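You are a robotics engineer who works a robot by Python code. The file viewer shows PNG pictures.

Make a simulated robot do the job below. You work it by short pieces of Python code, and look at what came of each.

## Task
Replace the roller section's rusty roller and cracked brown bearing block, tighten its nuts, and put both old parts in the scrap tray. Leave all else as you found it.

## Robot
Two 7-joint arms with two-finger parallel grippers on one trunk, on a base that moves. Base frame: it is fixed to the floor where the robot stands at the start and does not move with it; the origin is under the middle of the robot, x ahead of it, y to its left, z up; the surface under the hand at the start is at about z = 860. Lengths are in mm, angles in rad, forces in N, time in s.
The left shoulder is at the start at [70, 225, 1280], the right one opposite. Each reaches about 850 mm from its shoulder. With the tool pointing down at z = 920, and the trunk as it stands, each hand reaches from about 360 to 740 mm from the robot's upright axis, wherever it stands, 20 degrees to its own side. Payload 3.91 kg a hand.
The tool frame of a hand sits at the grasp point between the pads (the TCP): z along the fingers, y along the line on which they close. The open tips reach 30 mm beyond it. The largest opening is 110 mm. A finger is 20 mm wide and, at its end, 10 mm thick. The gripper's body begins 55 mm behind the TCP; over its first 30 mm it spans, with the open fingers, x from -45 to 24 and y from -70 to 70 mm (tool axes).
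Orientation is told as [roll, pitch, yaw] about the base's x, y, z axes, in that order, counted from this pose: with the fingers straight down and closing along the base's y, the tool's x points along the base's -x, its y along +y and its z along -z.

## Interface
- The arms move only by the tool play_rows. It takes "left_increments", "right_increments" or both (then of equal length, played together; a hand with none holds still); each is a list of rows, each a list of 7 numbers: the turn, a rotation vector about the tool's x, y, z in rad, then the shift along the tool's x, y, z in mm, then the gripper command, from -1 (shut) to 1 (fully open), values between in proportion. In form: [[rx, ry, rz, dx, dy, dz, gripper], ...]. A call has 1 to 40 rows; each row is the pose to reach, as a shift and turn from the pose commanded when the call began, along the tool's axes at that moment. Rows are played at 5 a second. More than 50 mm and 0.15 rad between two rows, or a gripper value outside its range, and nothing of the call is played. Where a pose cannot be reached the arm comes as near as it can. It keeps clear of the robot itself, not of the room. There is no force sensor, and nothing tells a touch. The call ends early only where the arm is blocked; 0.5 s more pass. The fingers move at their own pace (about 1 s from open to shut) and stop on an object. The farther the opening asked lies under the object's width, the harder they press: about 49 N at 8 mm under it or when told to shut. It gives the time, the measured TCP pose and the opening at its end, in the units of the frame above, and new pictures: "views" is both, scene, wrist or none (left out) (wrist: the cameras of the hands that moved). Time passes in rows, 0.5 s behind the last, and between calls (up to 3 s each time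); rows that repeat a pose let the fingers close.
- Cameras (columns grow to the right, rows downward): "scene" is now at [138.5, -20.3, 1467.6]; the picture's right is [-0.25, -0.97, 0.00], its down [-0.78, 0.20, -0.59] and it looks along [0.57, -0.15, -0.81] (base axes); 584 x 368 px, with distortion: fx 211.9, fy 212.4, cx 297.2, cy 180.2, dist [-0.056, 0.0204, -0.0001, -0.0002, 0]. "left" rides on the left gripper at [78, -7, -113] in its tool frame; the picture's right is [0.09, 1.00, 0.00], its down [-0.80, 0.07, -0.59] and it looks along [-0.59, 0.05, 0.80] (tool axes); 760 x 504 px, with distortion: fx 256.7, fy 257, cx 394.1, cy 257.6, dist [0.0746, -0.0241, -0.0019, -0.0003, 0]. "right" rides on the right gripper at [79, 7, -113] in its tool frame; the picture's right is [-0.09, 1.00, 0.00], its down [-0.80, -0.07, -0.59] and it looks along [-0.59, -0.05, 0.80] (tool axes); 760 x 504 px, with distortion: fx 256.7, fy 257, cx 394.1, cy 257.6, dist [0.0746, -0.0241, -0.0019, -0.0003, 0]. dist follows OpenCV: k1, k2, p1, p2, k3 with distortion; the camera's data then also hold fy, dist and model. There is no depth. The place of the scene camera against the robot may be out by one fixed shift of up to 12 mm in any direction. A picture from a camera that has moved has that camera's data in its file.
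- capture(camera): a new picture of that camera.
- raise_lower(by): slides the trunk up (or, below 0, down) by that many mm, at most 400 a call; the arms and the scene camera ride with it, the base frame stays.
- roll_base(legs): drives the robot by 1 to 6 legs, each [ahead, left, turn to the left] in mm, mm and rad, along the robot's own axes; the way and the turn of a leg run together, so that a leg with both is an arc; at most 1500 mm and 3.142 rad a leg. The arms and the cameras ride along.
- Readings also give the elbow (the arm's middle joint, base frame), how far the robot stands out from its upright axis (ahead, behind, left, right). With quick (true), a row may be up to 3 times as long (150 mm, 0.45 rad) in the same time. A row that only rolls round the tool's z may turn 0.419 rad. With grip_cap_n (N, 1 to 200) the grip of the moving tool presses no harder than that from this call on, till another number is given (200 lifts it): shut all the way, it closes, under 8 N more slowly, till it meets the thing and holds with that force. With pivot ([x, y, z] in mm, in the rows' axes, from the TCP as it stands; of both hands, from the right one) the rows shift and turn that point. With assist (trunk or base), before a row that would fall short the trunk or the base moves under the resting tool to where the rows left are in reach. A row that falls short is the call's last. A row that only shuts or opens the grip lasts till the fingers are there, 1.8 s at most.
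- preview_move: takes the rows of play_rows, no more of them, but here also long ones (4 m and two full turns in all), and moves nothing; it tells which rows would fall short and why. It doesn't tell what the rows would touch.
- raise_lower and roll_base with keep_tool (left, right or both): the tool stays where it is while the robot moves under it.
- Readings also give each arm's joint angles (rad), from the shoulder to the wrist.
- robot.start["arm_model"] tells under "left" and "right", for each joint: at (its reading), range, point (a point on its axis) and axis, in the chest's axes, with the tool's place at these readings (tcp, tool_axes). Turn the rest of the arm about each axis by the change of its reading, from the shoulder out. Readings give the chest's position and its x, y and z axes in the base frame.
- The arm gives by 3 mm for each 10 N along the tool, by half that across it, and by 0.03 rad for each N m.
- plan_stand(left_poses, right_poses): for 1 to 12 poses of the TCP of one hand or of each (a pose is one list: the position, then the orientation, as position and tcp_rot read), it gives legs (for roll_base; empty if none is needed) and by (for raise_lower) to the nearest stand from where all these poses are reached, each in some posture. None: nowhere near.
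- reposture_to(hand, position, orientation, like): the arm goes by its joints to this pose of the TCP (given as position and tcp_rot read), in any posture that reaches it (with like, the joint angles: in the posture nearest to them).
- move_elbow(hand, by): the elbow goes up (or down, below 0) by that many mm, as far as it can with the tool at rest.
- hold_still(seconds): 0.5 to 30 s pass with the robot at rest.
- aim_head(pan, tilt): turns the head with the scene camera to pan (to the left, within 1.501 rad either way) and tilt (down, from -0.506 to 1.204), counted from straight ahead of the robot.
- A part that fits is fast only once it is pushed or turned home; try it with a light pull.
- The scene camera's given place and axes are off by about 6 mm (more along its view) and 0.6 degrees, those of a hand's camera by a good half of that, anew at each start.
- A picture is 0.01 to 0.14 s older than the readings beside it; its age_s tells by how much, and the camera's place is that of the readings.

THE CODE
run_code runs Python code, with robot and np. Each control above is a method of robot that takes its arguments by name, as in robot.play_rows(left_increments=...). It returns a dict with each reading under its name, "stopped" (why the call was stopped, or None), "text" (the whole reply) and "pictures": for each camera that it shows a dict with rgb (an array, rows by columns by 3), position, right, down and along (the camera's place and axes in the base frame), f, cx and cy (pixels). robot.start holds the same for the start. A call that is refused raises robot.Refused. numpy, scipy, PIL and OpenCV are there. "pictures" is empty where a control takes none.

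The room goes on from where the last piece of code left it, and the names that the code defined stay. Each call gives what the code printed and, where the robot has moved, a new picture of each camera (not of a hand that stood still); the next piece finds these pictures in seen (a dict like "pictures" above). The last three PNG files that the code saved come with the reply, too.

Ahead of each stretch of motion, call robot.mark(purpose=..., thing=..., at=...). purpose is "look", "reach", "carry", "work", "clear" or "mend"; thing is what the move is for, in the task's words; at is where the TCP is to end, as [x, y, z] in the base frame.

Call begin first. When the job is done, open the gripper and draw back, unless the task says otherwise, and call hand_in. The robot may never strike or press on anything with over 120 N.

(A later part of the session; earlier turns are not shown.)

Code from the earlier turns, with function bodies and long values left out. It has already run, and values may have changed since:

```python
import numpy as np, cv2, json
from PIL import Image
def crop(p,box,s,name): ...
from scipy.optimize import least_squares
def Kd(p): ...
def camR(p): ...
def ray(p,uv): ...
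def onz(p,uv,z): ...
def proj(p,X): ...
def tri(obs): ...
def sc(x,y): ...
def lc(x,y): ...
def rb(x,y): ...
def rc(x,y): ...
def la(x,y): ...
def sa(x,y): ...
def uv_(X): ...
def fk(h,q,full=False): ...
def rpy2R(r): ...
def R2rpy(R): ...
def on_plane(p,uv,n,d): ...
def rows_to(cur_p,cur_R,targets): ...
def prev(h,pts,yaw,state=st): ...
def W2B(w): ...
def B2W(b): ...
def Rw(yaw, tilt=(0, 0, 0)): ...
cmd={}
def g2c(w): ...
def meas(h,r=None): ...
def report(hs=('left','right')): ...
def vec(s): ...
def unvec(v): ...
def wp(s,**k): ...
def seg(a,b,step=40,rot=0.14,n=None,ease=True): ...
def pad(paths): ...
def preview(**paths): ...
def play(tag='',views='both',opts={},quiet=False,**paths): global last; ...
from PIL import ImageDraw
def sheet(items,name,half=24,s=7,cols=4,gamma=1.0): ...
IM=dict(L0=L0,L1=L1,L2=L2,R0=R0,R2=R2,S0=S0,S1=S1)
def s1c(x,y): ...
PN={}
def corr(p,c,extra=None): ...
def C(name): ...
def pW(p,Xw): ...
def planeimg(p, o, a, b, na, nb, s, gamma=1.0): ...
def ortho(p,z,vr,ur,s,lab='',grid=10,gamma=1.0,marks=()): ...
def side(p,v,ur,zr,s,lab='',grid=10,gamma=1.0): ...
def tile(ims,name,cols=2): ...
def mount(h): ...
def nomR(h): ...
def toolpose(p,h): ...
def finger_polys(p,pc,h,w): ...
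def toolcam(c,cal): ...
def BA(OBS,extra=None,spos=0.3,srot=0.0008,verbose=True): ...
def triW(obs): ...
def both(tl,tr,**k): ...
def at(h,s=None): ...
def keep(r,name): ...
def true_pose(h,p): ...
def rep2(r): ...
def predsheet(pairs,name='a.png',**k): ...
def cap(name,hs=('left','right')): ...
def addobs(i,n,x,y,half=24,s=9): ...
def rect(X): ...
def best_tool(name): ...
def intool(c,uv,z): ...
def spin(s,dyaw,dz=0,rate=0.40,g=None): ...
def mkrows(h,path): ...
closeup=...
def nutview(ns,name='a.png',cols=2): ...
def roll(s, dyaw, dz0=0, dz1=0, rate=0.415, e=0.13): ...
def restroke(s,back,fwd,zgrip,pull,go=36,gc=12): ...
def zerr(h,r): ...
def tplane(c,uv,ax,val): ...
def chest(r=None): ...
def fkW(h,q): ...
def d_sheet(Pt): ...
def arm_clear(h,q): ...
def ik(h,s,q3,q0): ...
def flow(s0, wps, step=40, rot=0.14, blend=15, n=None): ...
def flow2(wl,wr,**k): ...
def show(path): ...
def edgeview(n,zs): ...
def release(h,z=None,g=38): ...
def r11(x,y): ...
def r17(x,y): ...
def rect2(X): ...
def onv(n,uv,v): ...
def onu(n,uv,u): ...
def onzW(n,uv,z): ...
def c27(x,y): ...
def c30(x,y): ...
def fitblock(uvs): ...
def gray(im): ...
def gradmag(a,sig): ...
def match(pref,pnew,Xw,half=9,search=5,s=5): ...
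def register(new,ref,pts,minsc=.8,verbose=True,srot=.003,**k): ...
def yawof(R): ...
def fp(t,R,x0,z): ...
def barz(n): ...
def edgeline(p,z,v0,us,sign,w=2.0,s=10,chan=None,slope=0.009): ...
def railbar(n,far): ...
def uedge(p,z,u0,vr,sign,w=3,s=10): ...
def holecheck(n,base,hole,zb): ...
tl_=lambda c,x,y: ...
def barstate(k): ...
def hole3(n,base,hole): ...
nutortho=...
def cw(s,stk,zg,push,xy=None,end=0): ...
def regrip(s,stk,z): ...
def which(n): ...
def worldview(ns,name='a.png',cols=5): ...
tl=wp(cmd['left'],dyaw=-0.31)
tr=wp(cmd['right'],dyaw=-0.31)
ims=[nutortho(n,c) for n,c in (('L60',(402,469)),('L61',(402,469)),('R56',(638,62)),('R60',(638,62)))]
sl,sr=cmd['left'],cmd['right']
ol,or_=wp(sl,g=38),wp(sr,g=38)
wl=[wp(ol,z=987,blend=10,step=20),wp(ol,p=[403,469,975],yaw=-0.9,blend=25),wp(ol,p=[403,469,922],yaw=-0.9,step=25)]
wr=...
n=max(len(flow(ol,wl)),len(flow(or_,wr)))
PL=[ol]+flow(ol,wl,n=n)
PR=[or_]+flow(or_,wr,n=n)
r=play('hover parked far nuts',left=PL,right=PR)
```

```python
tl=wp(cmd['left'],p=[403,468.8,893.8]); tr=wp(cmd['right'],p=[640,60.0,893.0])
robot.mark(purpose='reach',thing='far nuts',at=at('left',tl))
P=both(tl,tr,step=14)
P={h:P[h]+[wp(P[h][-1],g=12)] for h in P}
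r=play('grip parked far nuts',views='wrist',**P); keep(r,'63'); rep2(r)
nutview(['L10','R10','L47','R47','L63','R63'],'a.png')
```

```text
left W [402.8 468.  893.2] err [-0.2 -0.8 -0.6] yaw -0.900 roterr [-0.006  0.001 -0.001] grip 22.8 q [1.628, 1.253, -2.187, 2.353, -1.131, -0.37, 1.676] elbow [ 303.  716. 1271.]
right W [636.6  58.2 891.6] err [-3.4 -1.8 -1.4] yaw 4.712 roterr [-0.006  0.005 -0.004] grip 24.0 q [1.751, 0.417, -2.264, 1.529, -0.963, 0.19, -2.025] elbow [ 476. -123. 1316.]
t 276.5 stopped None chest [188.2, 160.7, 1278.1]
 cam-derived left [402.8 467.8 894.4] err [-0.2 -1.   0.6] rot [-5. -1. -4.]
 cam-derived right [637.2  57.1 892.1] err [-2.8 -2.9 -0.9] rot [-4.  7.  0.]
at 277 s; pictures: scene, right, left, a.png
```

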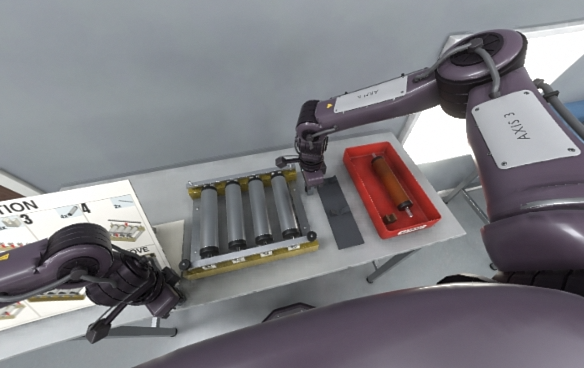

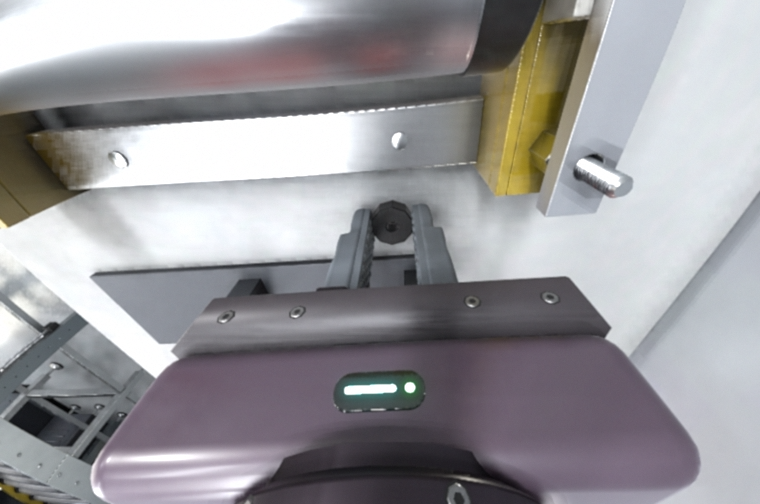

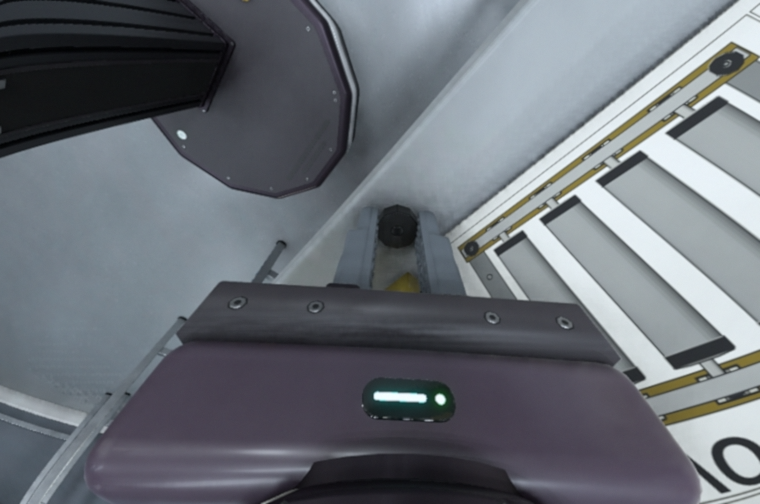

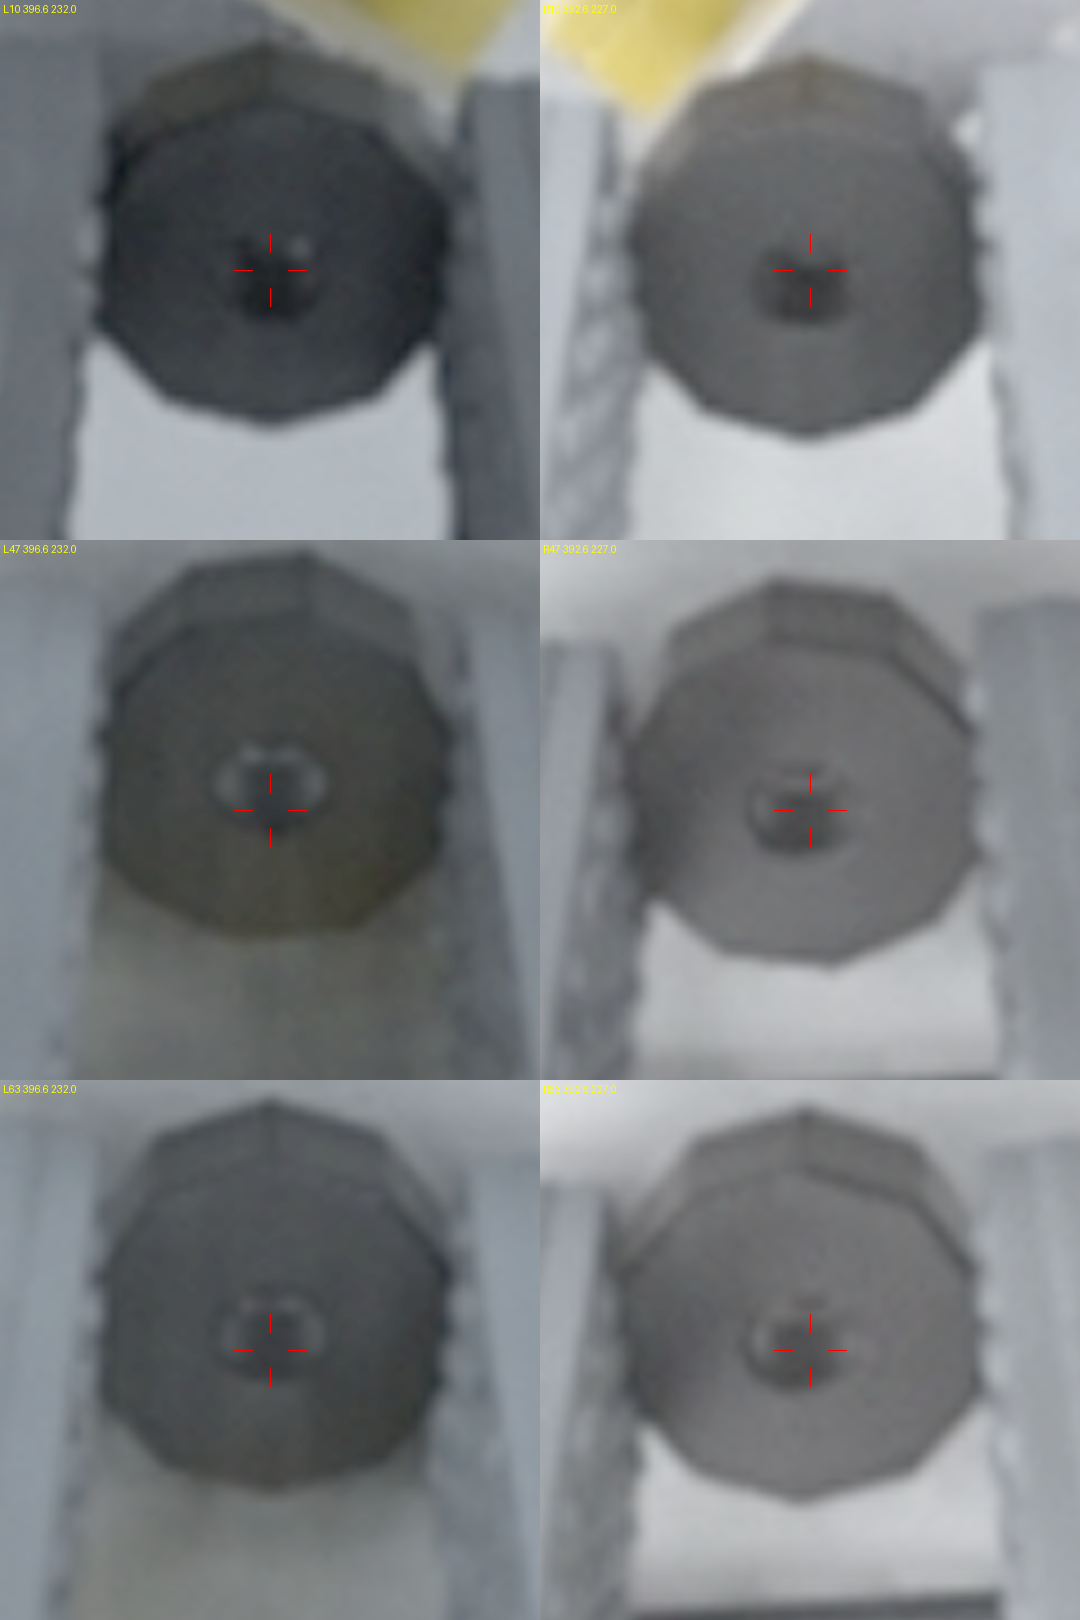

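```python
from scipy.ndimage import map_coordinates, gaussian_filter
from scipy.optimize import minimize
def inhand(n,x0=None,R=12.6,H=13.0,show=False,fitR=False):
    t,Rm=best_tool(n); p=C(n)
    g=gaussian_filter((IM[n]['rgb'].astype(float).mean(2)/255)**.6,.5)
    def verts(x,dz):
        a=x[3]+np.arange(10)*np.pi/5
        return np.c_[x[0]+R*np.cos(a),x[1]+R*np.sin(a),np.full(10,x[2]+dz)]
    def edges(x):
        T=pW(p,t+verts(x,0)@Rm.T); B=pW(p,t+verts(x,H)@Rm.T); am=x[3]+(np.arange(10)+.5)*np.pi/5; E=[]
        for i in range(10):
            c=np.cos(am[i]); j=(i+1)%10
            if c<-.45: E.append((T[i],T[j],1.))
            if c>.45: E.append((B[i],B[j],1.)); E.append((T[i],T[j],.5))
        return E
    s=np.linspace(.15,.85,9)[:,None]
    x=np.array([0,0,20,0.]) if x0 is None else np.array(x0,float)
    for it in range(6):
        E=edges(x); obs=[]
        for a,b,w in E:
            d=(b-a)/np.linalg.norm(b-a); nrm=np.array([-d[1],d[0]]); off=np.arange(-2.2,2.21,.05) if it<2 else np.arange(-1,1.01,.05)
            for ss in (s[:5],s[4:]):
                P=a+(b-a)*ss
                Q=P[None]+off[:,None,None]*nrm
                f=lambda Q:map_coordinates(g,[Q[...,1],Q[...,0]],order=3).mean(1)
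                gr=np.abs(f(Q+.3*nrm)-f(Q-.3*nrm)); k=gr.argmax()
                obs.append((P.mean(0)+off[k]*nrm,nrm,w*min(1,gr[k]/.02)*(0<k<len(off)-1),float(ss.mean())))
        def res(x):
            E2=edges(x)
            if len(E2)!=len(E): E2=E
            o=[]
            for i,(q,nrm,w,sm) in enumerate(obs):
                a,b,_=E2[i//2]; o.append(w*((a+(b-a)*sm-q)@nrm))
            return np.r_[o,(x[2]-20)*.02]
        x=least_squares(res,x,loss='soft_l1',f_scale=.2,x_scale=[1,1,1,.05]).x
    return x,float(np.sqrt(np.mean(res(x)**2)))
for n,x0 in (('L10',[0,0,20,0]),('L63',[1.4,0,20,0]),('R10',[-1,0,20,0]),('R63',[2,0,19,0])):
    x,e=inhand(n,x0); print(n,x.round(2),round(e,2))
```

```text
L10 [-0.61 -0.22 20.28 -0.14] 0.26
L63 [-3.08  0.26 25.1  -0.1 ] 0.24
R10 [-5.57 -0.48 27.35  0.08] 0.19
R63 [-1.68 -0.38 23.74  0.11] 0.27
at 277 s; pictures: none, as the robot has not moved
```

```python
def overlay(n,x,R=12.6,H=13.,half=30,s=9):
    t,Rm=best_tool(n); p=C(n); c=(396.6,232) if n[0]=='L' else (392.6,227)
    g=(255*(IM[n]['rgb']/255.)**.55).astype(np.uint8)
    M=np.array([[1/s,0,c[0]-half],[0,1/s,c[1]-half]]); import cv2
    im=Image.fromarray(cv2.warpAffine(g,M,(2*half*s,2*half*s),flags=cv2.INTER_CUBIC|cv2.WARP_INVERSE_MAP)); d=ImageDraw.Draw(im)
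    a=x[3]+np.arange(10)*np.pi/5
    for dz,col in ((0,(0,255,0)),(H,(255,0,255))):
        V=np.c_[x[0]+R*np.cos(a),x[1]+R*np.sin(a),np.full(10,x[2]+dz)]
        for u,v in (pW(p,t+V@Rm.T)-(np.array(c)-half))*s: d.ellipse([u-2,v-2,u+2,v+2],fill=col)
    d.text((2,2),n+str(np.round(x,2)),fill=(255,255,0)); return im
tile([overlay('L10',[-.5,0,20,0]),overlay('R10',[-1.2,0,20,0]),overlay('L63',[1.0,0,20.2,0]),overlay('R63',[1.7,0,18.3,0])],'a.png',2)
```

```text
at 277 s; pictures: a.png
```

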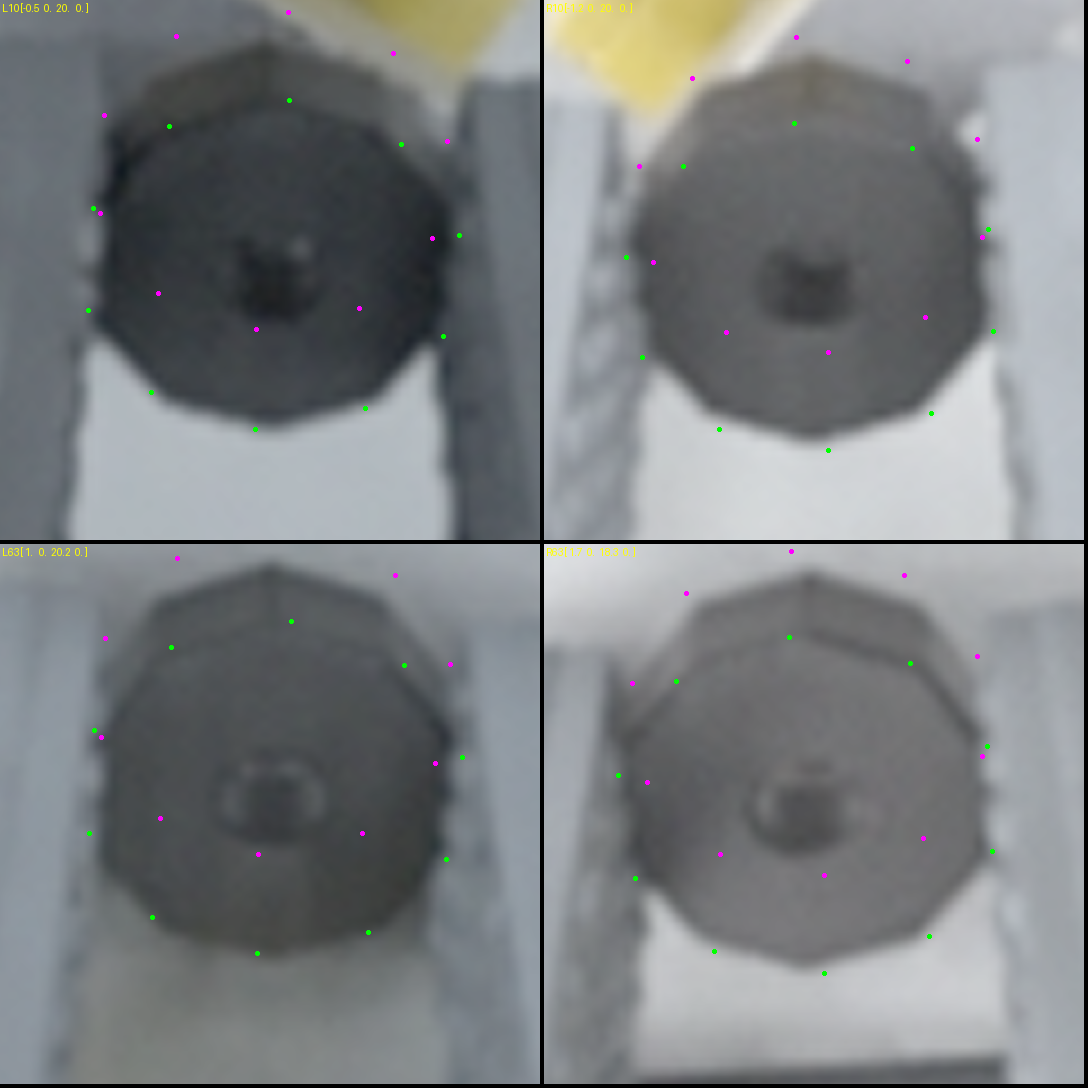

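```python
FIT={}
for R_ in (12.3,12.5):
  for n,x0 in (('L10',[-.5,0,20,-.11]),('L63',[1.0,0,20,-.11]),('R10',[-1,0,20,.1]),('R63',[2,0,19,.1]),('L13',[1,0,20,.2]),('R13',[1,0,20,-.1])):
    x,e=inhand(n,x0,R=R_,H=10); FIT[n]=x; print(R_,n,x.round(2),round(e,2),'x at z=20:',round(x[0]+(x[2]-20)*(78-x[0])/(113+x[2]),2))
tile([overlay(n,FIT[n],12.5,10) for n in ('L10','R10','L63','R63')],'a.png',2)
```

```text
12.3 L10 [-0.7  -0.24 19.84 -0.11] 0.18 x at z=20: -0.79
12.3 L63 [ 2.03 -0.27 17.34 -0.1 ] 0.17 x at z=20: 0.49
12.3 R10 [-5.100e-01  1.000e-02  1.952e+01  6.000e-02] 0.15 x at z=20: -0.8
12.3 R63 [ 2.84  0.06 16.56  0.11] 0.12 x at z=20: 0.85
12.3 L13 [ 2.49 -0.3  18.09  0.16] 0.12 x at z=20: 1.39
12.3 R13 [ 0.93 -0.   19.01 -0.14] 0.21 x at z=20: 0.35
12.5 L10 [-1.76 -0.15 21.67 -0.12] 0.18 x at z=20: -0.77
12.5 L63 [ 0.97 -0.16 19.2  -0.09] 0.16 x at z=20: 0.51
12.5 R10 [-1.6  -0.1  21.46  0.06] 0.15 x at z=20: -0.74
12.5 R63 [ 1.83 -0.05 18.41  0.1 ] 0.16 x at z=20: 0.91
12.5 L13 [ 1.29 -0.19 20.2   0.12] 0.18 x at z=20: 1.4
12.5 R13 [-0.29 -0.05 21.14 -0.16] 0.2 x at z=20: 0.38
at 277 s; pictures: a.png
```

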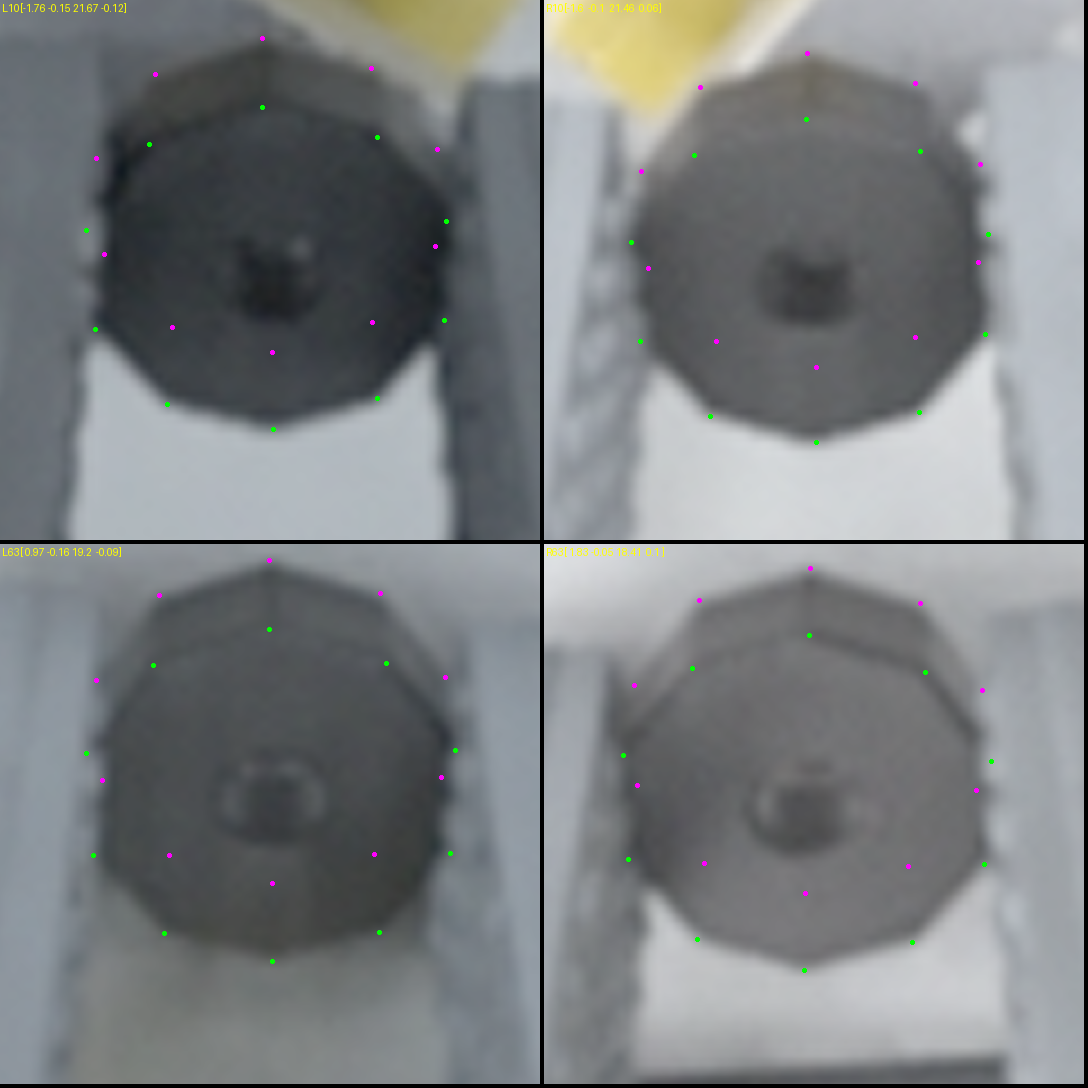

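```python
INH={'left':np.array([0.97,-0.16,19.2]),'right':np.array([1.83,-0.05,18.4])}
sl,sr=cmd['left'],cmd['right']
wl=[wp(sl,z=990,blend=25,step=35),wp(sl,p=[440,365,992],yaw=-0.3,blend=40,step=45),wp(sl,p=[630,365,996],yaw=0.3,blend=40,step=45),wp(sl,p=[705,422.5,995],yaw=0.492,blend=10),wp(sl,p=[705,422.5,979.5],yaw=0.492,step=12)]
wr=[wp(sr,z=995,blend=20,step=35),wp(sr,p=[703,104.5,995],yaw=5.519,blend=10),wp(sr,p=[703,104.5,979],yaw=5.519,step=12)]
P=flow2(wl,wr)
def sheet_clear(s):
    # least gap between the hand's outline and the leaning sheet (u>464)
    y=s['yaw'];X=np.array([-np.cos(y),-np.sin(y),0]);Y=np.array([-np.sin(y),np.cos(y),0]);best=1e9
    pts=[(x,yy,z) for x in(-10,10) for yy in(-25,25) for z in(-30,0,55)]+[(x,yy,z) for x in(-45,24) for yy in(-70,70) for z in(55,85)]+[(x,yy,z) for x in(-45,45) for yy in(-75,75) for z in(100,160)]+[(x,yy,z) for x in(70,110) for yy in(-30,20) for z in(100,150)]
    a=np.array([429,865.]);b=np.array([574,1131.])
    for x,yy,z in pts:
        q=s['p']+X*x+Y*yy+[0,0,z]; w=q[[0,2]]; t=np.clip((w-a)@(b-a)/((b-a)@(b-a)),0,1)
        best=min(best,np.hypot(np.linalg.norm(w-a-t*(b-a)),max(0,464-q[1])))
    return best
for a,b in zip(P['left'],P['right']): print(a['p'].round(1),round(a['yaw'],2),'gap',round(sheet_clear(a)),'|',b['p'].round(1),round(b['yaw'],2))
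print(preview(**P))
```

```text
[403.  468.8 910.3] -0.9 gap 2 | [640.   60.  903.7] 4.71
[403.  468.8 943.4] -0.9 gap 14 | [640.  60. 925.] 4.71
[403.6 467.1 976.7] -0.89 gap 29 | [640.   60.  946.3] 4.71
[411.4 445.3 990.5] -0.76 gap 31 | [640.   60.  967.6] 4.71
[419.5 422.4 990.9] -0.63 gap 29 | [642.6  61.8 987.8] 4.75
[427.8 399.6 991.3] -0.5 gap 34 | [649.3  66.5 993.8] 4.83
[440.4 379.7 991.8] -0.37 gap 40 | [655.9  71.2 995. ] 4.92
[463.4 366.9 992.5] -0.23 gap 40 | [662.6  75.9 995. ] 5.0
[502.5 365.  993.3] -0.1 gap 29 | [669.2  80.6 995. ] 5.09
[544.5 365.  994.2] 0.03 gap 31 | [675.9  85.3 995. ] 5.17
[586.4 365.  995.1] 0.16 gap 34 | [682.5  90.  995. ] 5.26
[627.2 370.8 995.7] 0.29 gap 35 | [689.2  94.8 995. ] 5.34
[661.5 389.2 995.6] 0.38 gap 37 | [695.9  99.5 995. ] 5.43
[691.5 412.2 995.2] 0.46 gap 50 | [702.4 104.1 990.8] 5.51
[705.  422.5 985.2] 0.49 gap 58 | [703.  104.5 982.7] 5.52
[705.  422.5 979.5] 0.49 gap 57 | [703.  104.5 979. ] 5.52
every row is in reach
at 277 s; pictures: scene
```

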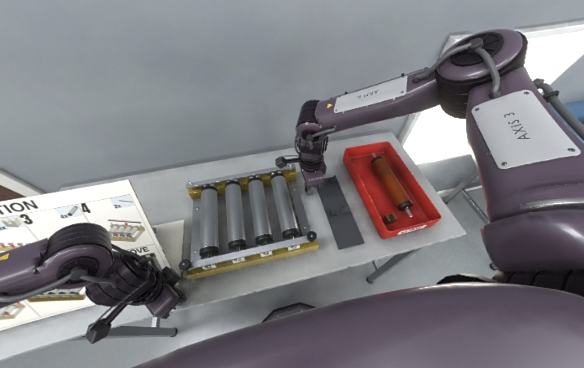

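```python
robot.mark(purpose='carry',thing='far nuts',at=at('left',P['left'][-1]))
r=play('far nuts over studs',**P); keep(r,'64'); rep2(r)
tile([Image.fromarray(IM[n]['rgb']) for n in ('L10','R10','L64','R64')],'a.png',2)
for n,h in (('L64','left'),('R64','right')):
    x,e=inhand(n,FIT[n[0]+'63'],R=12.5,H=10); FIT[n]=x; print(n,x.round(2),round(e,2))
```

```text
left W [704.9 423.1 979.4] err [-0.1  0.6 -0.1] yaw 0.492 roterr [-0.     0.002 -0.005] grip 22.8 q [1.765, 0.511, -2.039, 1.279, -1.257, 0.264, 2.827] elbow [ 460.  566. 1320.]
right W [701.2 103.6 978.7] err [-1.8 -0.9 -0.3] yaw 5.519 roterr [0.002 0.004 0.003] grip 24.0 q [1.92, 0.192, -2.332, 1.316, -0.967, 0.496, -2.801] elbow [ 481.  -56. 1370.]
t 280.9 stopped None chest [189.9, 160.5, 1279.9]
 cam-derived left [705.9 423.  979.5] err [ 0.9  0.5 -0. ] rot [-0.  3. -5.]
 cam-derived right [701.7 104.5 978. ] err [-1.3  0.  -1. ] rot [1. 3. 2.]
L64 [-1.000e-02 -8.000e-02  2.112e+01 -9.000e-02] 0.18
R64 [ 1.46 -0.04 19.27  0.1 ] 0.11
at 281 s; pictures: scene, right, left, a.png
```

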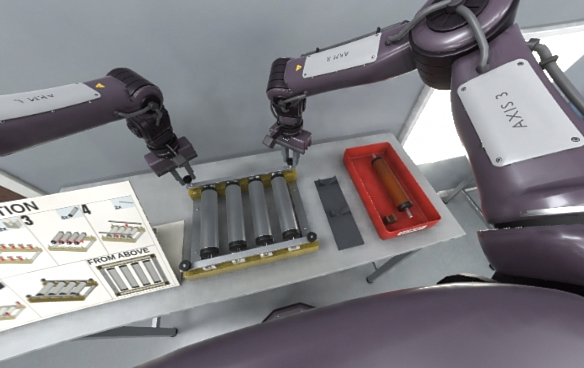

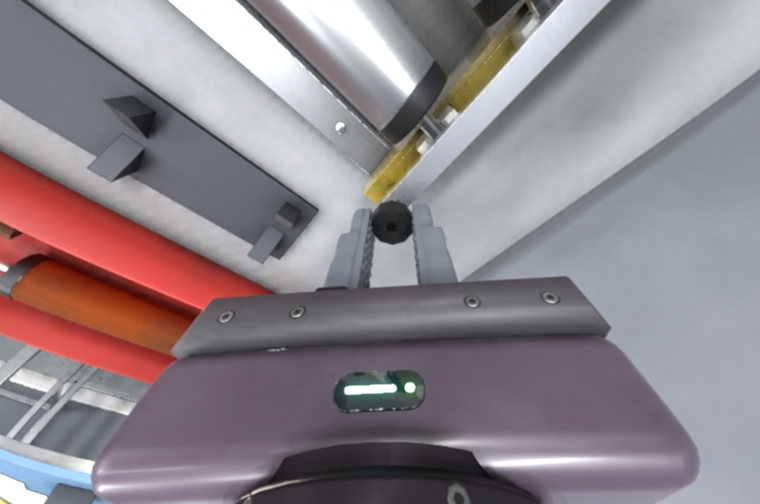

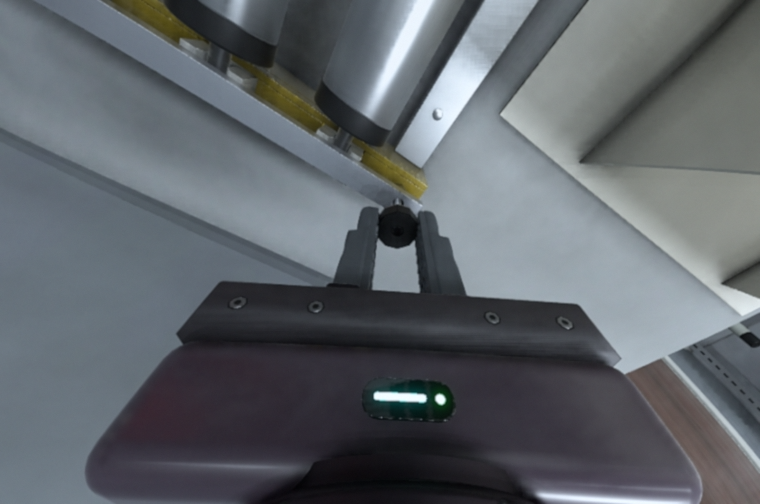

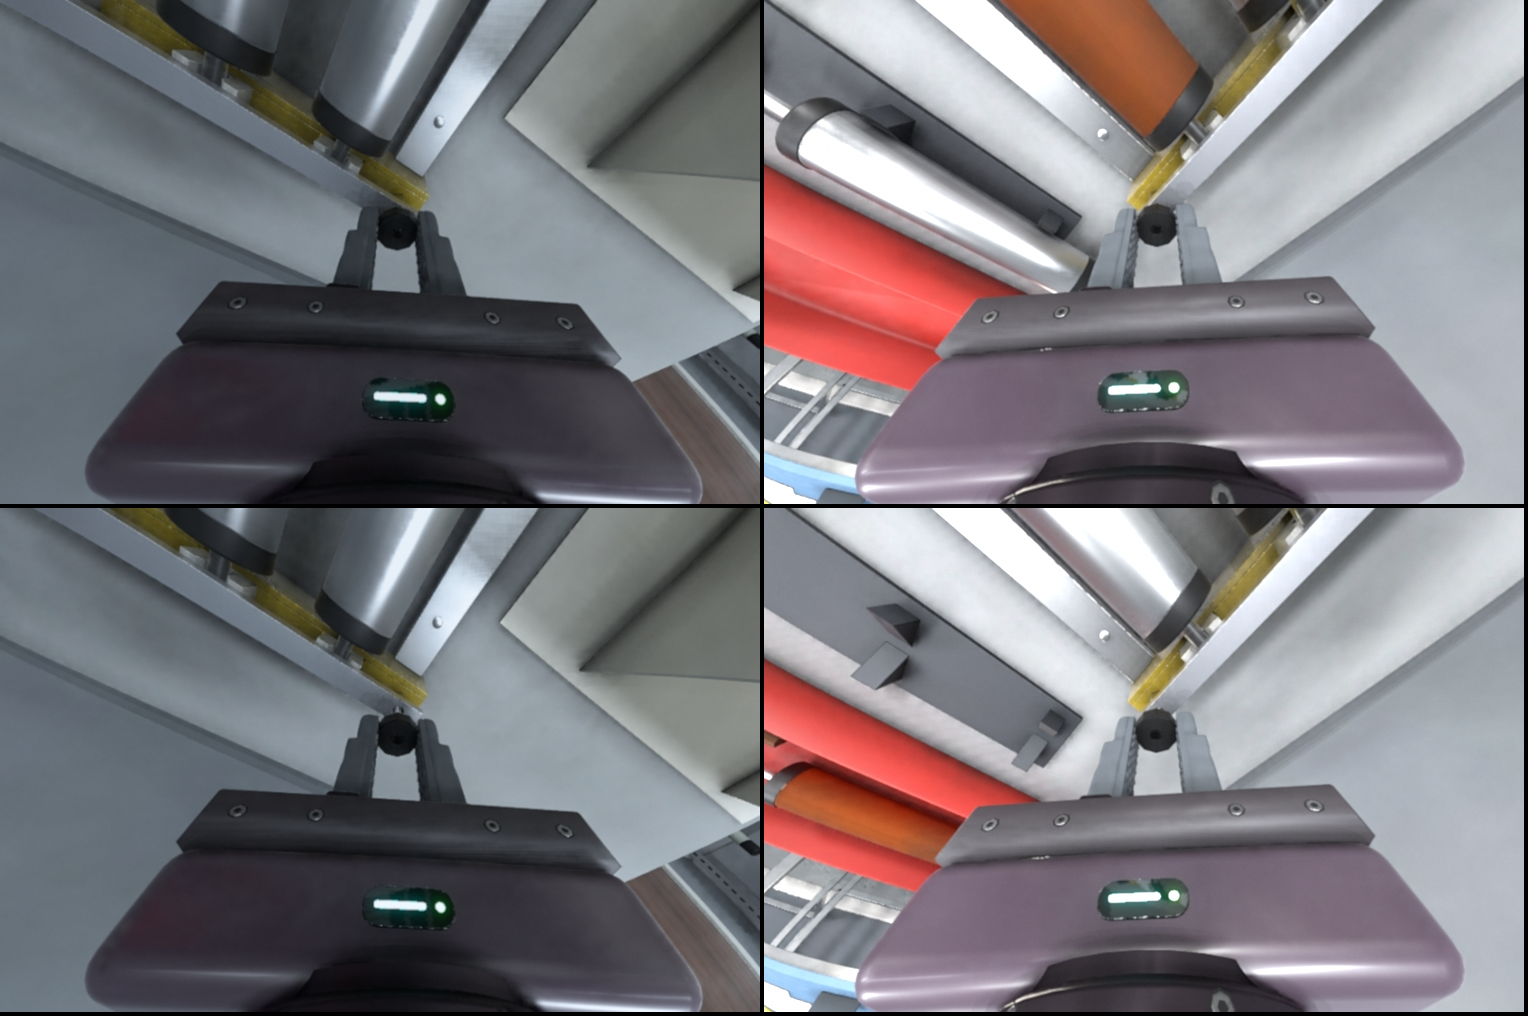

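```python
import types
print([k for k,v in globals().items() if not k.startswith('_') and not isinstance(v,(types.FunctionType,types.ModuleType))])
print(PN.keys())
for k in ('ptsL','ptsR','pts','pl','pr','XL','XR','TP','PT','PTS'):
    if k in globals(): print(k,globals()[k])
```

```text
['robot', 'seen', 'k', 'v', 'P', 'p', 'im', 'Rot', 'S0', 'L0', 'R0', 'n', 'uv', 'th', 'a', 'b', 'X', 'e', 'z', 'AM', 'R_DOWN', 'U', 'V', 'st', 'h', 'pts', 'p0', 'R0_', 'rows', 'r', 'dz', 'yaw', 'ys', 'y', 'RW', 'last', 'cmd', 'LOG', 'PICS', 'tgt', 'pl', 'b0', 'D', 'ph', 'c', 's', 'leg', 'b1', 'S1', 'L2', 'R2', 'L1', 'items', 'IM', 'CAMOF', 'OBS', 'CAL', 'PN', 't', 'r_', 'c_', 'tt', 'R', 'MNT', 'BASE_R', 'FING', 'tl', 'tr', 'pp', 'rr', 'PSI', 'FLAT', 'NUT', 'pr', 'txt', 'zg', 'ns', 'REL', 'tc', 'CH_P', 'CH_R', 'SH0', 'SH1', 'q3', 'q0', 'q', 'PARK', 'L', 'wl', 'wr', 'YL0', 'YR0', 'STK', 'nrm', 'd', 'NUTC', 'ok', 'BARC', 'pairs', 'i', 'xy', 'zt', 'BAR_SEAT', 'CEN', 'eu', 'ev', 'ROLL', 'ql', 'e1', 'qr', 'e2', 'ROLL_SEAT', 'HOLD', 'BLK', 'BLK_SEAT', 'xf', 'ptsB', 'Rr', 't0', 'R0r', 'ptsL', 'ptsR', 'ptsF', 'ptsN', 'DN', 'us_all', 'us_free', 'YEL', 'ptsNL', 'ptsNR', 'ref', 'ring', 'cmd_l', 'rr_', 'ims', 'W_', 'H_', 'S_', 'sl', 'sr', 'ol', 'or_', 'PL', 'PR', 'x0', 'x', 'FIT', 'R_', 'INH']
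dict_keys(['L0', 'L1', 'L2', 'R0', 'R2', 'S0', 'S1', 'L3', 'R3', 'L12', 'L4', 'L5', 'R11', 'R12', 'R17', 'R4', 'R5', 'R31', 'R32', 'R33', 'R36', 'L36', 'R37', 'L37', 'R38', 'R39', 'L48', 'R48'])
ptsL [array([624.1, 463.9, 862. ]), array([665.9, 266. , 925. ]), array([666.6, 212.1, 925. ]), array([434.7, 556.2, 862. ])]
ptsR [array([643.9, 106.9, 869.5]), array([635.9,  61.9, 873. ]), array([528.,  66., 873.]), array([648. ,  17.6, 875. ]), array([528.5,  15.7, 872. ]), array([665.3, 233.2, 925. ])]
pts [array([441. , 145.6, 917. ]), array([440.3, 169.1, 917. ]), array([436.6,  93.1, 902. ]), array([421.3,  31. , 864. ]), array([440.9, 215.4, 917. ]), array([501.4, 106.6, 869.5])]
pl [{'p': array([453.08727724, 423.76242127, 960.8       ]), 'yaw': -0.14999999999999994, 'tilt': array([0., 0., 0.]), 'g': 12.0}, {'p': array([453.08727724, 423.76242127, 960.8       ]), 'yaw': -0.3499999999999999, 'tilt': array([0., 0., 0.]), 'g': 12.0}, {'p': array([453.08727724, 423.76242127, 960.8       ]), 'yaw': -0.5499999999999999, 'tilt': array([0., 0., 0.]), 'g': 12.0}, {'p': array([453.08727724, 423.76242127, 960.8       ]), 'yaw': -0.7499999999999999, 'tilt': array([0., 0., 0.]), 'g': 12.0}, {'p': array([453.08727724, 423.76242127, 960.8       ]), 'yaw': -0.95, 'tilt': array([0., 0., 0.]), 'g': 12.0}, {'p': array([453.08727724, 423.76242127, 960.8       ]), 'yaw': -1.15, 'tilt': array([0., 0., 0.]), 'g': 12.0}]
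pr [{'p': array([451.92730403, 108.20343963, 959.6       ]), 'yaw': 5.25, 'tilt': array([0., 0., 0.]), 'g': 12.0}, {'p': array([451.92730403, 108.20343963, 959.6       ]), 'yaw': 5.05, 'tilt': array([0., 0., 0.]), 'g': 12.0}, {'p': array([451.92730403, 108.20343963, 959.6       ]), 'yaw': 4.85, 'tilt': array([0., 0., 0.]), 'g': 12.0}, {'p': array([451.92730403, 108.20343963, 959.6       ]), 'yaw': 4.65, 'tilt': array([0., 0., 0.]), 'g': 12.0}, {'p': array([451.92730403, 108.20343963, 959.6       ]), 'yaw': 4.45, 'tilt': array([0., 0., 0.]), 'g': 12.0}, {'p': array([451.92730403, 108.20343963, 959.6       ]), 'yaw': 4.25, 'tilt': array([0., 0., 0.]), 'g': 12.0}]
at 281 s; pictures: none, as the robot has not moved
```

```python
ptsFL=[onzW('L10',(439,121),869.5),onzW('L10',(505,119),862),onzW('L10',(589,166),862),onzW('L10',(424,177),868),onzW('L10',(331,150),917),onzW('L10',(184,58),917),onzW('L10',(236,92),917)]
ptsFR=[onzW('R10',(339,134),869.5),onzW('R10',(317,216),864),onzW('R10',(366,192),902),onzW('R10',(128,122),880),onzW('R10',(425,152),917),onzW('R10',(533,30),917),onzW('R10',(447,120),917)]
OFF={}
for h,new,ref,pts in (('left','L64','L10',ptsFL),('right','R64','R10',ptsFR)):
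    t,Rm=register(new,ref,pts,half=7)
    t0,R0_=best_tool(ref)
    stud=t0+R0_@np.r_[FIT[ref][:2],FIT[ref][2]+8]
    f=(FIT[new][:3]+FIT[new[0]+'63'][:3])/2
    nut=t+Rm@np.r_[f[:2],f[2]+10]
    OFF[h]=stud-nut
    print(h,'tool',t.round(1),'ref tool',t0.round(1),'stud',stud.round(1),'nut bottom',nut.round(1),'off',(stud-nut).round(2))
closeup(['L10','R10','L64','R64'],'a.png',box=(340,160,450,260),s=6,g=.7)
```

```text
[649. 421. 870.] [-0.35  1.82] 0.99
   [623. 463. 862.] [1.68 3.14] 0.99
   [612. 545. 862.] [1.82 3.82] 1.0
   [687. 436. 868.] [-0.12  1.75] 0.98
   [693. 366. 917.] [-1.06  1.24] 0.94
   [694. 289. 917.] [-1.28  0.06] 0.95
   [694. 313. 917.] [-1.24  0.62] 0.94
L64 registered on 7 pts, res px [-0.1  0.5  0.8 -2.2 -0.  -0.8 -0.5  0.4 -0.7  0.6  0.8 -0.1 -0.1 -0. ] corr [-1.99 -0.95  0.93] [  0.8   8.4 -10.8]
left tool [706.1 422.1 978.1] ref tool [703.4 420.  968.2] stud [705.  420.5 938.6] nut bottom [705.6 421.8 948. ] off [-0.62 -1.25 -9.38]
   [646. 106. 870.] [0.54 0.52] 0.99
   [670.  32. 864.] [-0.56  0.21] 0.98
   [683.  96. 902.] [ 0.39 -0.61] 0.95
   [536.  17. 880.] [0.99 3.82] 0.97
   [692. 146. 917.] [ 1.11 -0.81] 0.96
   [692. 218. 917.] [ 1.76 -0.11] 0.99
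   [689. 166. 917.] [ 1.46 -0.61] 0.97
R64 registered on 7 pts, res px [ 0.2  0.2  0.5 -0.   0.1 -0.3 -0.6  0.2 -0.1 -0.4  0.1  0.7 -0.2 -0.4] corr [ 1.85 -0.78 -0.07] [  0.3  -3.8 -19.5]
right tool [702.2 105.9 977.5] ref tool [699.7 106.5 970.5] stud [700.7 105.5 941.1] nut bottom [700.6 106.7 948.7] off [ 0.08 -1.26 -7.66]
at 281 s; pictures: a.png
```

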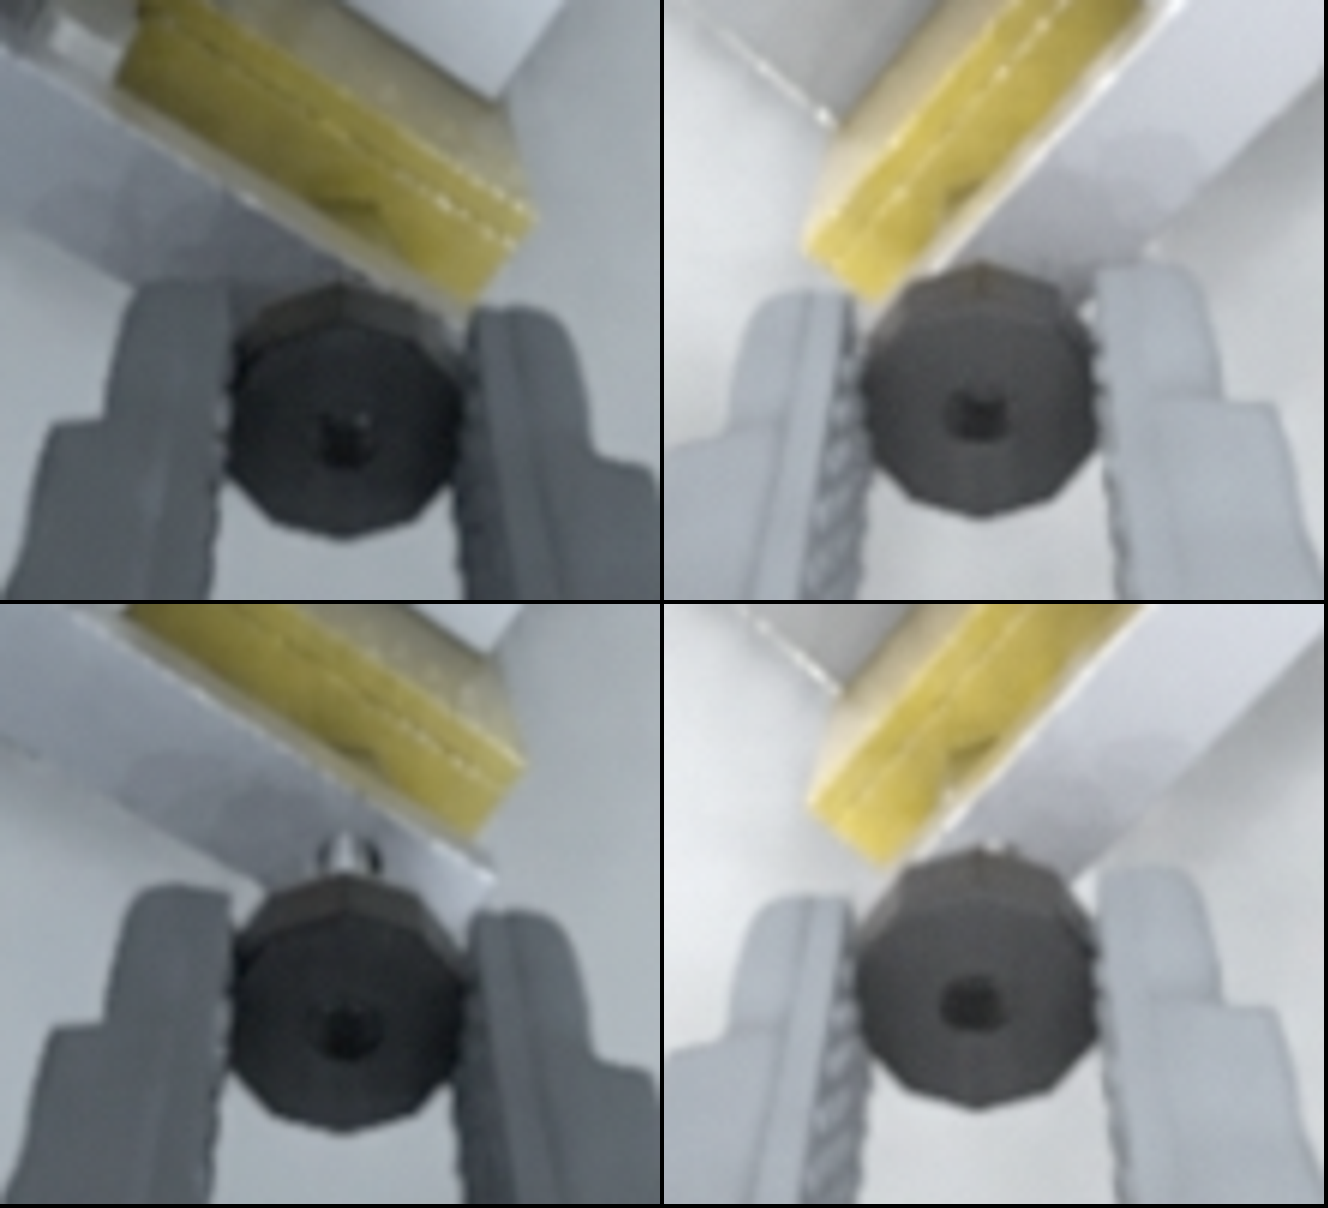

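```python
ptsFL2=[onzW('L10',(439,121),869.5),onzW('L10',(424,177),868),onzW('L10',(427,196),902),onzW('L10',(331,150),917),onzW('L10',(184,58),917),onzW('L10',(236,92),917)]
ptsFR2=[onzW('R10',(339,134),869.5),onzW('R10',(366,192),902),onzW('R10',(370,176),868),onzW('R10',(425,152),917),onzW('R10',(533,30),917),onzW('R10',(447,120),917)]
ims=[];STUD={}
for h,new,ref,pts in (('left','L64','L10',ptsFL2),('right','R64','R10',ptsFR2)):
    t,Rm=register(new,ref,pts,half=6,srot=.006)
    t0,R0_=best_tool(ref)
    stud=t0+R0_@np.r_[FIT[ref][:2],FIT[ref][2]+8]; STUD[h]=stud
    f=(FIT[new][:3]+FIT[new[0]+'63'][:3])/2
    nut=t+Rm@np.r_[f[:2],f[2]+10]
    OFF[h]=stud-nut
    print(h,'tool',t.round(1),'ref tool',t0.round(1),'stud',stud.round(1),'nut bottom',nut.round(1),'off',(stud-nut).round(2))
    c=(396.6,210) if h=='left' else (392.6,205); half=16; s=18
    g=(255*(IM[new]['rgb']/255.)**.7).astype(np.uint8)
    im=Image.fromarray(cv2.warpAffine(g,np.array([[1/s,0,c[0]-half],[0,1/s,c[1]-half]]),(2*half*s,2*half*s),flags=cv2.INTER_CUBIC|cv2.WARP_INVERSE_MAP)); d=ImageDraw.Draw(im)
    a=np.linspace(0,2*np.pi,40)
    for zz,rad,col,cc in ((stud[2]-13,4,(0,255,0),stud),(stud[2]-13,4,(255,0,0),nut)):
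        U_=(pW(C(new),np.c_[cc[0]+rad*np.cos(a),cc[1]+rad*np.sin(a),np.full(40,zz)])-(np.array(c)-half))*s
        d.line([tuple(x) for x in U_],fill=col)
    ims.append(im)
tile(ims,'a.png',2)
```

```text
[649. 421. 870.] [-0.35  1.82] 0.99
   [687. 436. 868.] [-0.11  1.77] 0.98
   [689. 437. 902.] [0.24 1.33] 0.86
   [693. 366. 917.] [-1.07  1.16] 0.91
   [694. 289. 917.] [-1.24  0.05] 0.94
   [694. 313. 917.] [-1.25  0.87] 0.93
L64 registered on 6 pts, res px [ 0.1 -0.1 -0.3 -0.1  0.5 -0.1 -0.3  0.5  0.9  0.1 -0.5 -0.2] corr [-2.36 -0.63  1.1 ] [ 1.4  7.7 -6.9]
left tool [706.6 421.9 978.1] ref tool [703.4 420.  968.2] stud [705.  420.5 938.6] nut bottom [706.  421.6 947.9] off [-1.06 -1.08 -9.38]
   [646. 106. 870.] [0.54 0.52] 0.99
   [683.  96. 902.] [ 0.34 -0.3 ] 0.97
   [683.  96. 868.] [ 0.55 -0.1 ] 0.93
   [692. 146. 917.] [ 1.08 -0.68] 0.95
   [692. 218. 917.] [ 1.77 -0.1 ] 0.98
   [689. 166. 917.] [ 1.34 -0.61] 0.96
R64 registered on 6 pts, res px [-0.1  0.3  0.   0.1  0.  -0.   0.  -0.2  0.   0.1  0.  -0.4] corr [ 0.7  -1.62 -0.32] [ -4.3  -0.6 -12.5]
right tool [701.5 105.7 977.6] ref tool [699.7 106.5 970.5] stud [700.7 105.5 941.1] nut bottom [700.1 106.5 948.8] off [ 0.56 -1.07 -7.72]
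at 281 s; pictures: a.png
```

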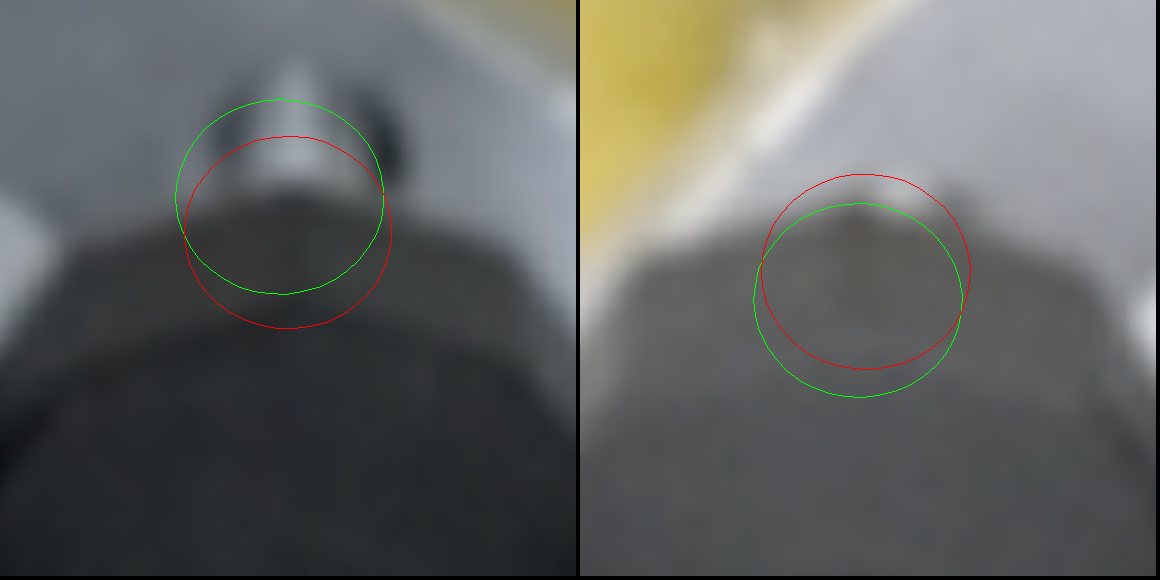

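```python
RES={'left':[],'right':[]}
for h,new,c,pts in (('left','L64','L',ptsFL2),('right','R64','R',ptsFR2)):
    for k in (6,7,8,9,10):
        ref=c+str(k)
        x,e=inhand(ref,[0,0,20.5,-.11 if c=='L' else .08],R=12.5,H=10)
        t,Rm=register(new,ref,pts,half=6,srot=.006,verbose=False)
        t0,R0_=best_tool(ref)
        stud=t0+R0_@np.r_[x[:2],x[2]+8]
        f=(FIT[new][:3]+FIT[new[0]+'63'][:3])/2
        nut=t+Rm@np.r_[f[:2],f[2]+10]
        RES[h].append(stud-nut); print('   ',ref,x.round(2),round(e,2),'off',(stud-nut).round(2),'in tool',(Rm.T@(stud-nut)).round(2))
    print(h,np.mean(RES[h],0).round(2))
```

```text
L64 registered on 5 pts, res px [ 0.1 -0.1 -0.  -0.  -0.   0.6  0.4  0.1 -1.2 -0.3] corr [-1.36  0.14 -0.12] [ 2.8  6.3 -2.4]
    L6 [-2.19 -0.1  20.57 -0.06] 0.2 off [ -1.88  -0.6  -16.61] in tool [ 1.84  0.28 16.62]
L64 registered on 6 pts, res px [ 0.2 -0.1 -0.   0.1 -0.1 -0.5 -1.   0.2 -0.  -0.2  0.3  0.2] corr [-0.47 -0.78  1.51] [3.3 3.5 1.3]
    L7 [-1.58 -0.05 21.81  0.06] 0.17 off [ -1.85  -0.73 -15.05] in tool [ 1.88  0.15 15.06]
L64 registered on 6 pts, res px [ 0.3  0.  -0.   0.   0.  -0.3 -0.1  0.1  0.3  0.  -0.9  0. ] corr [-3.87 -0.12 -0.18] [ 1.3 13.4 -8.2]
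    L8 [-0.76 -0.17 19.62 -0.03] 0.16 off [ -2.7   -1.09 -12.63] in tool [ 2.83  0.25 12.64]
L64 registered on 6 pts, res px [ 0.1 -0.1 -0.1  0.1  0.2 -0.4 -0.3  0.6  0.5 -0.1 -0.4 -0. ] corr [-1.3  -0.76 -0.35] [ 2.3  5.7 -2.2]
    L9 [-0.7  -0.11 20.81 -0.16] 0.22 off [ -2.07  -1.02 -13.19] in tool [ 2.24  0.02 13.21]
L64 registered on 6 pts, res px [ 0.1 -0.1 -0.3 -0.1  0.5 -0.1 -0.3  0.5  0.9  0.1 -0.5 -0.2] corr [-2.36 -0.63  1.1 ] [ 1.4  7.7 -6.9]
    L10 [-1.78 -0.15 21.7  -0.11] 0.18 off [-1.04 -1.07 -9.41] in tool [ 1.39 -0.48  9.42]
left [ -1.91  -0.9  -13.38]
R64 registered on 6 pts, res px [-0.3  0.2  0.1 -0.1  0.   0.3  0.2 -0.4  0.1  0.2 -0.1 -0.2] corr [-0.02 -2.51 -0.4 ] [ -8.8  -6.2 -11.4]
    R6 [-0.91 -0.08 19.95 -0.  ] 0.17 off [  0.49  -0.59 -14.96] in tool [-0.69  0.11 14.96]
R64 registered on 6 pts, res px [-0.1  0.1  0.   0.1 -0.1  0.   0.2 -0.5 -0.   0.2  0.  -0.2] corr [ 1.36 -1.87  0.33] [-6.1 -7.7 -6. ]
    R7 [-1.520e+00 -8.000e-02  2.079e+01 -2.000e-02] 0.17 off [  0.58  -0.38 -14.34] in tool [-0.65  0.29 14.34]
R64 registered on 6 pts, res px [-0.6  0.4  0.3 -0.4 -0.   0.2  0.2 -0.4  0.1  0.2 -0.4 -0.1] corr [ 0.22 -2.26  1.26] [ -9.3  -3.9 -12.5]
    R8 [-0.75 -0.11 20.76 -0.07] 0.14 off [  0.63  -0.74 -13.07] in tool [-0.9   0.06 13.07]
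R64 registered on 6 pts, res px [-0.5  0.1  0.1  0.   0.2  0.2 -0.  -0.2  0.   0.2  0.  -0.7] corr [ 0.39 -3.99  0.4 ] [ -8.3  -3.  -10.7]
    R9 [-0.95 -0.1  21.11  0.06] 0.15 off [  0.64  -0.44 -12.49] in tool [-0.71  0.25 12.49]
R64 registered on 6 pts, res px [-0.1  0.3  0.   0.1  0.  -0.   0.  -0.2  0.   0.1  0.  -0.4] corr [ 0.7  -1.62 -0.32] [ -4.3  -0.6 -12.5]
    R10 [-1.58 -0.1  21.41  0.07] 0.15 off [ 0.54 -1.06 -7.66] in tool [-1.11 -0.33  7.67]
right [  0.58  -0.64 -12.5 ]
at 281 s; pictures: none, as the robot has not moved
```

```python
COR={'left':np.array([-1.9,-0.85,0]),'right':np.array([0.6,-0.5,0])}
P={}
for h in cmd:
    a=wp(cmd[h],dp=COR[h]+[0,0,-2]); P[h]=[a,wp(a,z=974.5),wp(a,z=971.5),wp(a,z=968)]
robot.mark(purpose='carry',thing='far nuts',at=at('left',P['left'][-1]))
r=play('far nuts enter',views='wrist',**P); keep(r,'65'); rep2(r)
print({h:round(zerr(h,r),1) for h in cmd})
nutview(['L10','R10','L65','R65'],'a.png')
for n in ('L65','R65'):
    x,e=inhand(n,FIT[n[0]+'64'],R=12.5,H=10); FIT[n]=x; print(n,x.round(2),round(e,2))
```

```text
left W [703.2 421.4 967.2] err [ 0.1 -0.3 -0.8] yaw 0.492 roterr [ 0.001 -0.003 -0.006] grip 22.8 q [1.738, 0.506, -2.04, 1.274, -1.237, 0.246, 2.833] elbow [ 461.  564. 1318.]
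right W [701.4 102.2 975.4] err [-2.2 -1.8  7.4] yaw 5.519 roterr [ 0.004 -0.001  0.003] grip 24.0 q [1.909, 0.187, -2.339, 1.297, -0.96, 0.499, -2.81] elbow [ 482.  -57. 1366.]
t 282.0 stopped None chest [186.4, 161.5, 1281.2]
 cam-derived left [704.  421.  970.1] err [ 0.9 -0.7  2.1] rot [ 1. -2. -6.]
 cam-derived right [702.7 103.6 975.2] err [-0.9 -0.4  7.2] rot [4. 1. 2.]
{'left': np.float64(0.6), 'right': np.float64(7.3)}
L65 [-0.1  -0.11 21.21 -0.08] 0.15
R65 [ 1.49 -0.07 19.24  0.12] 0.13
at 282 s; pictures: scene, left, a.png
```

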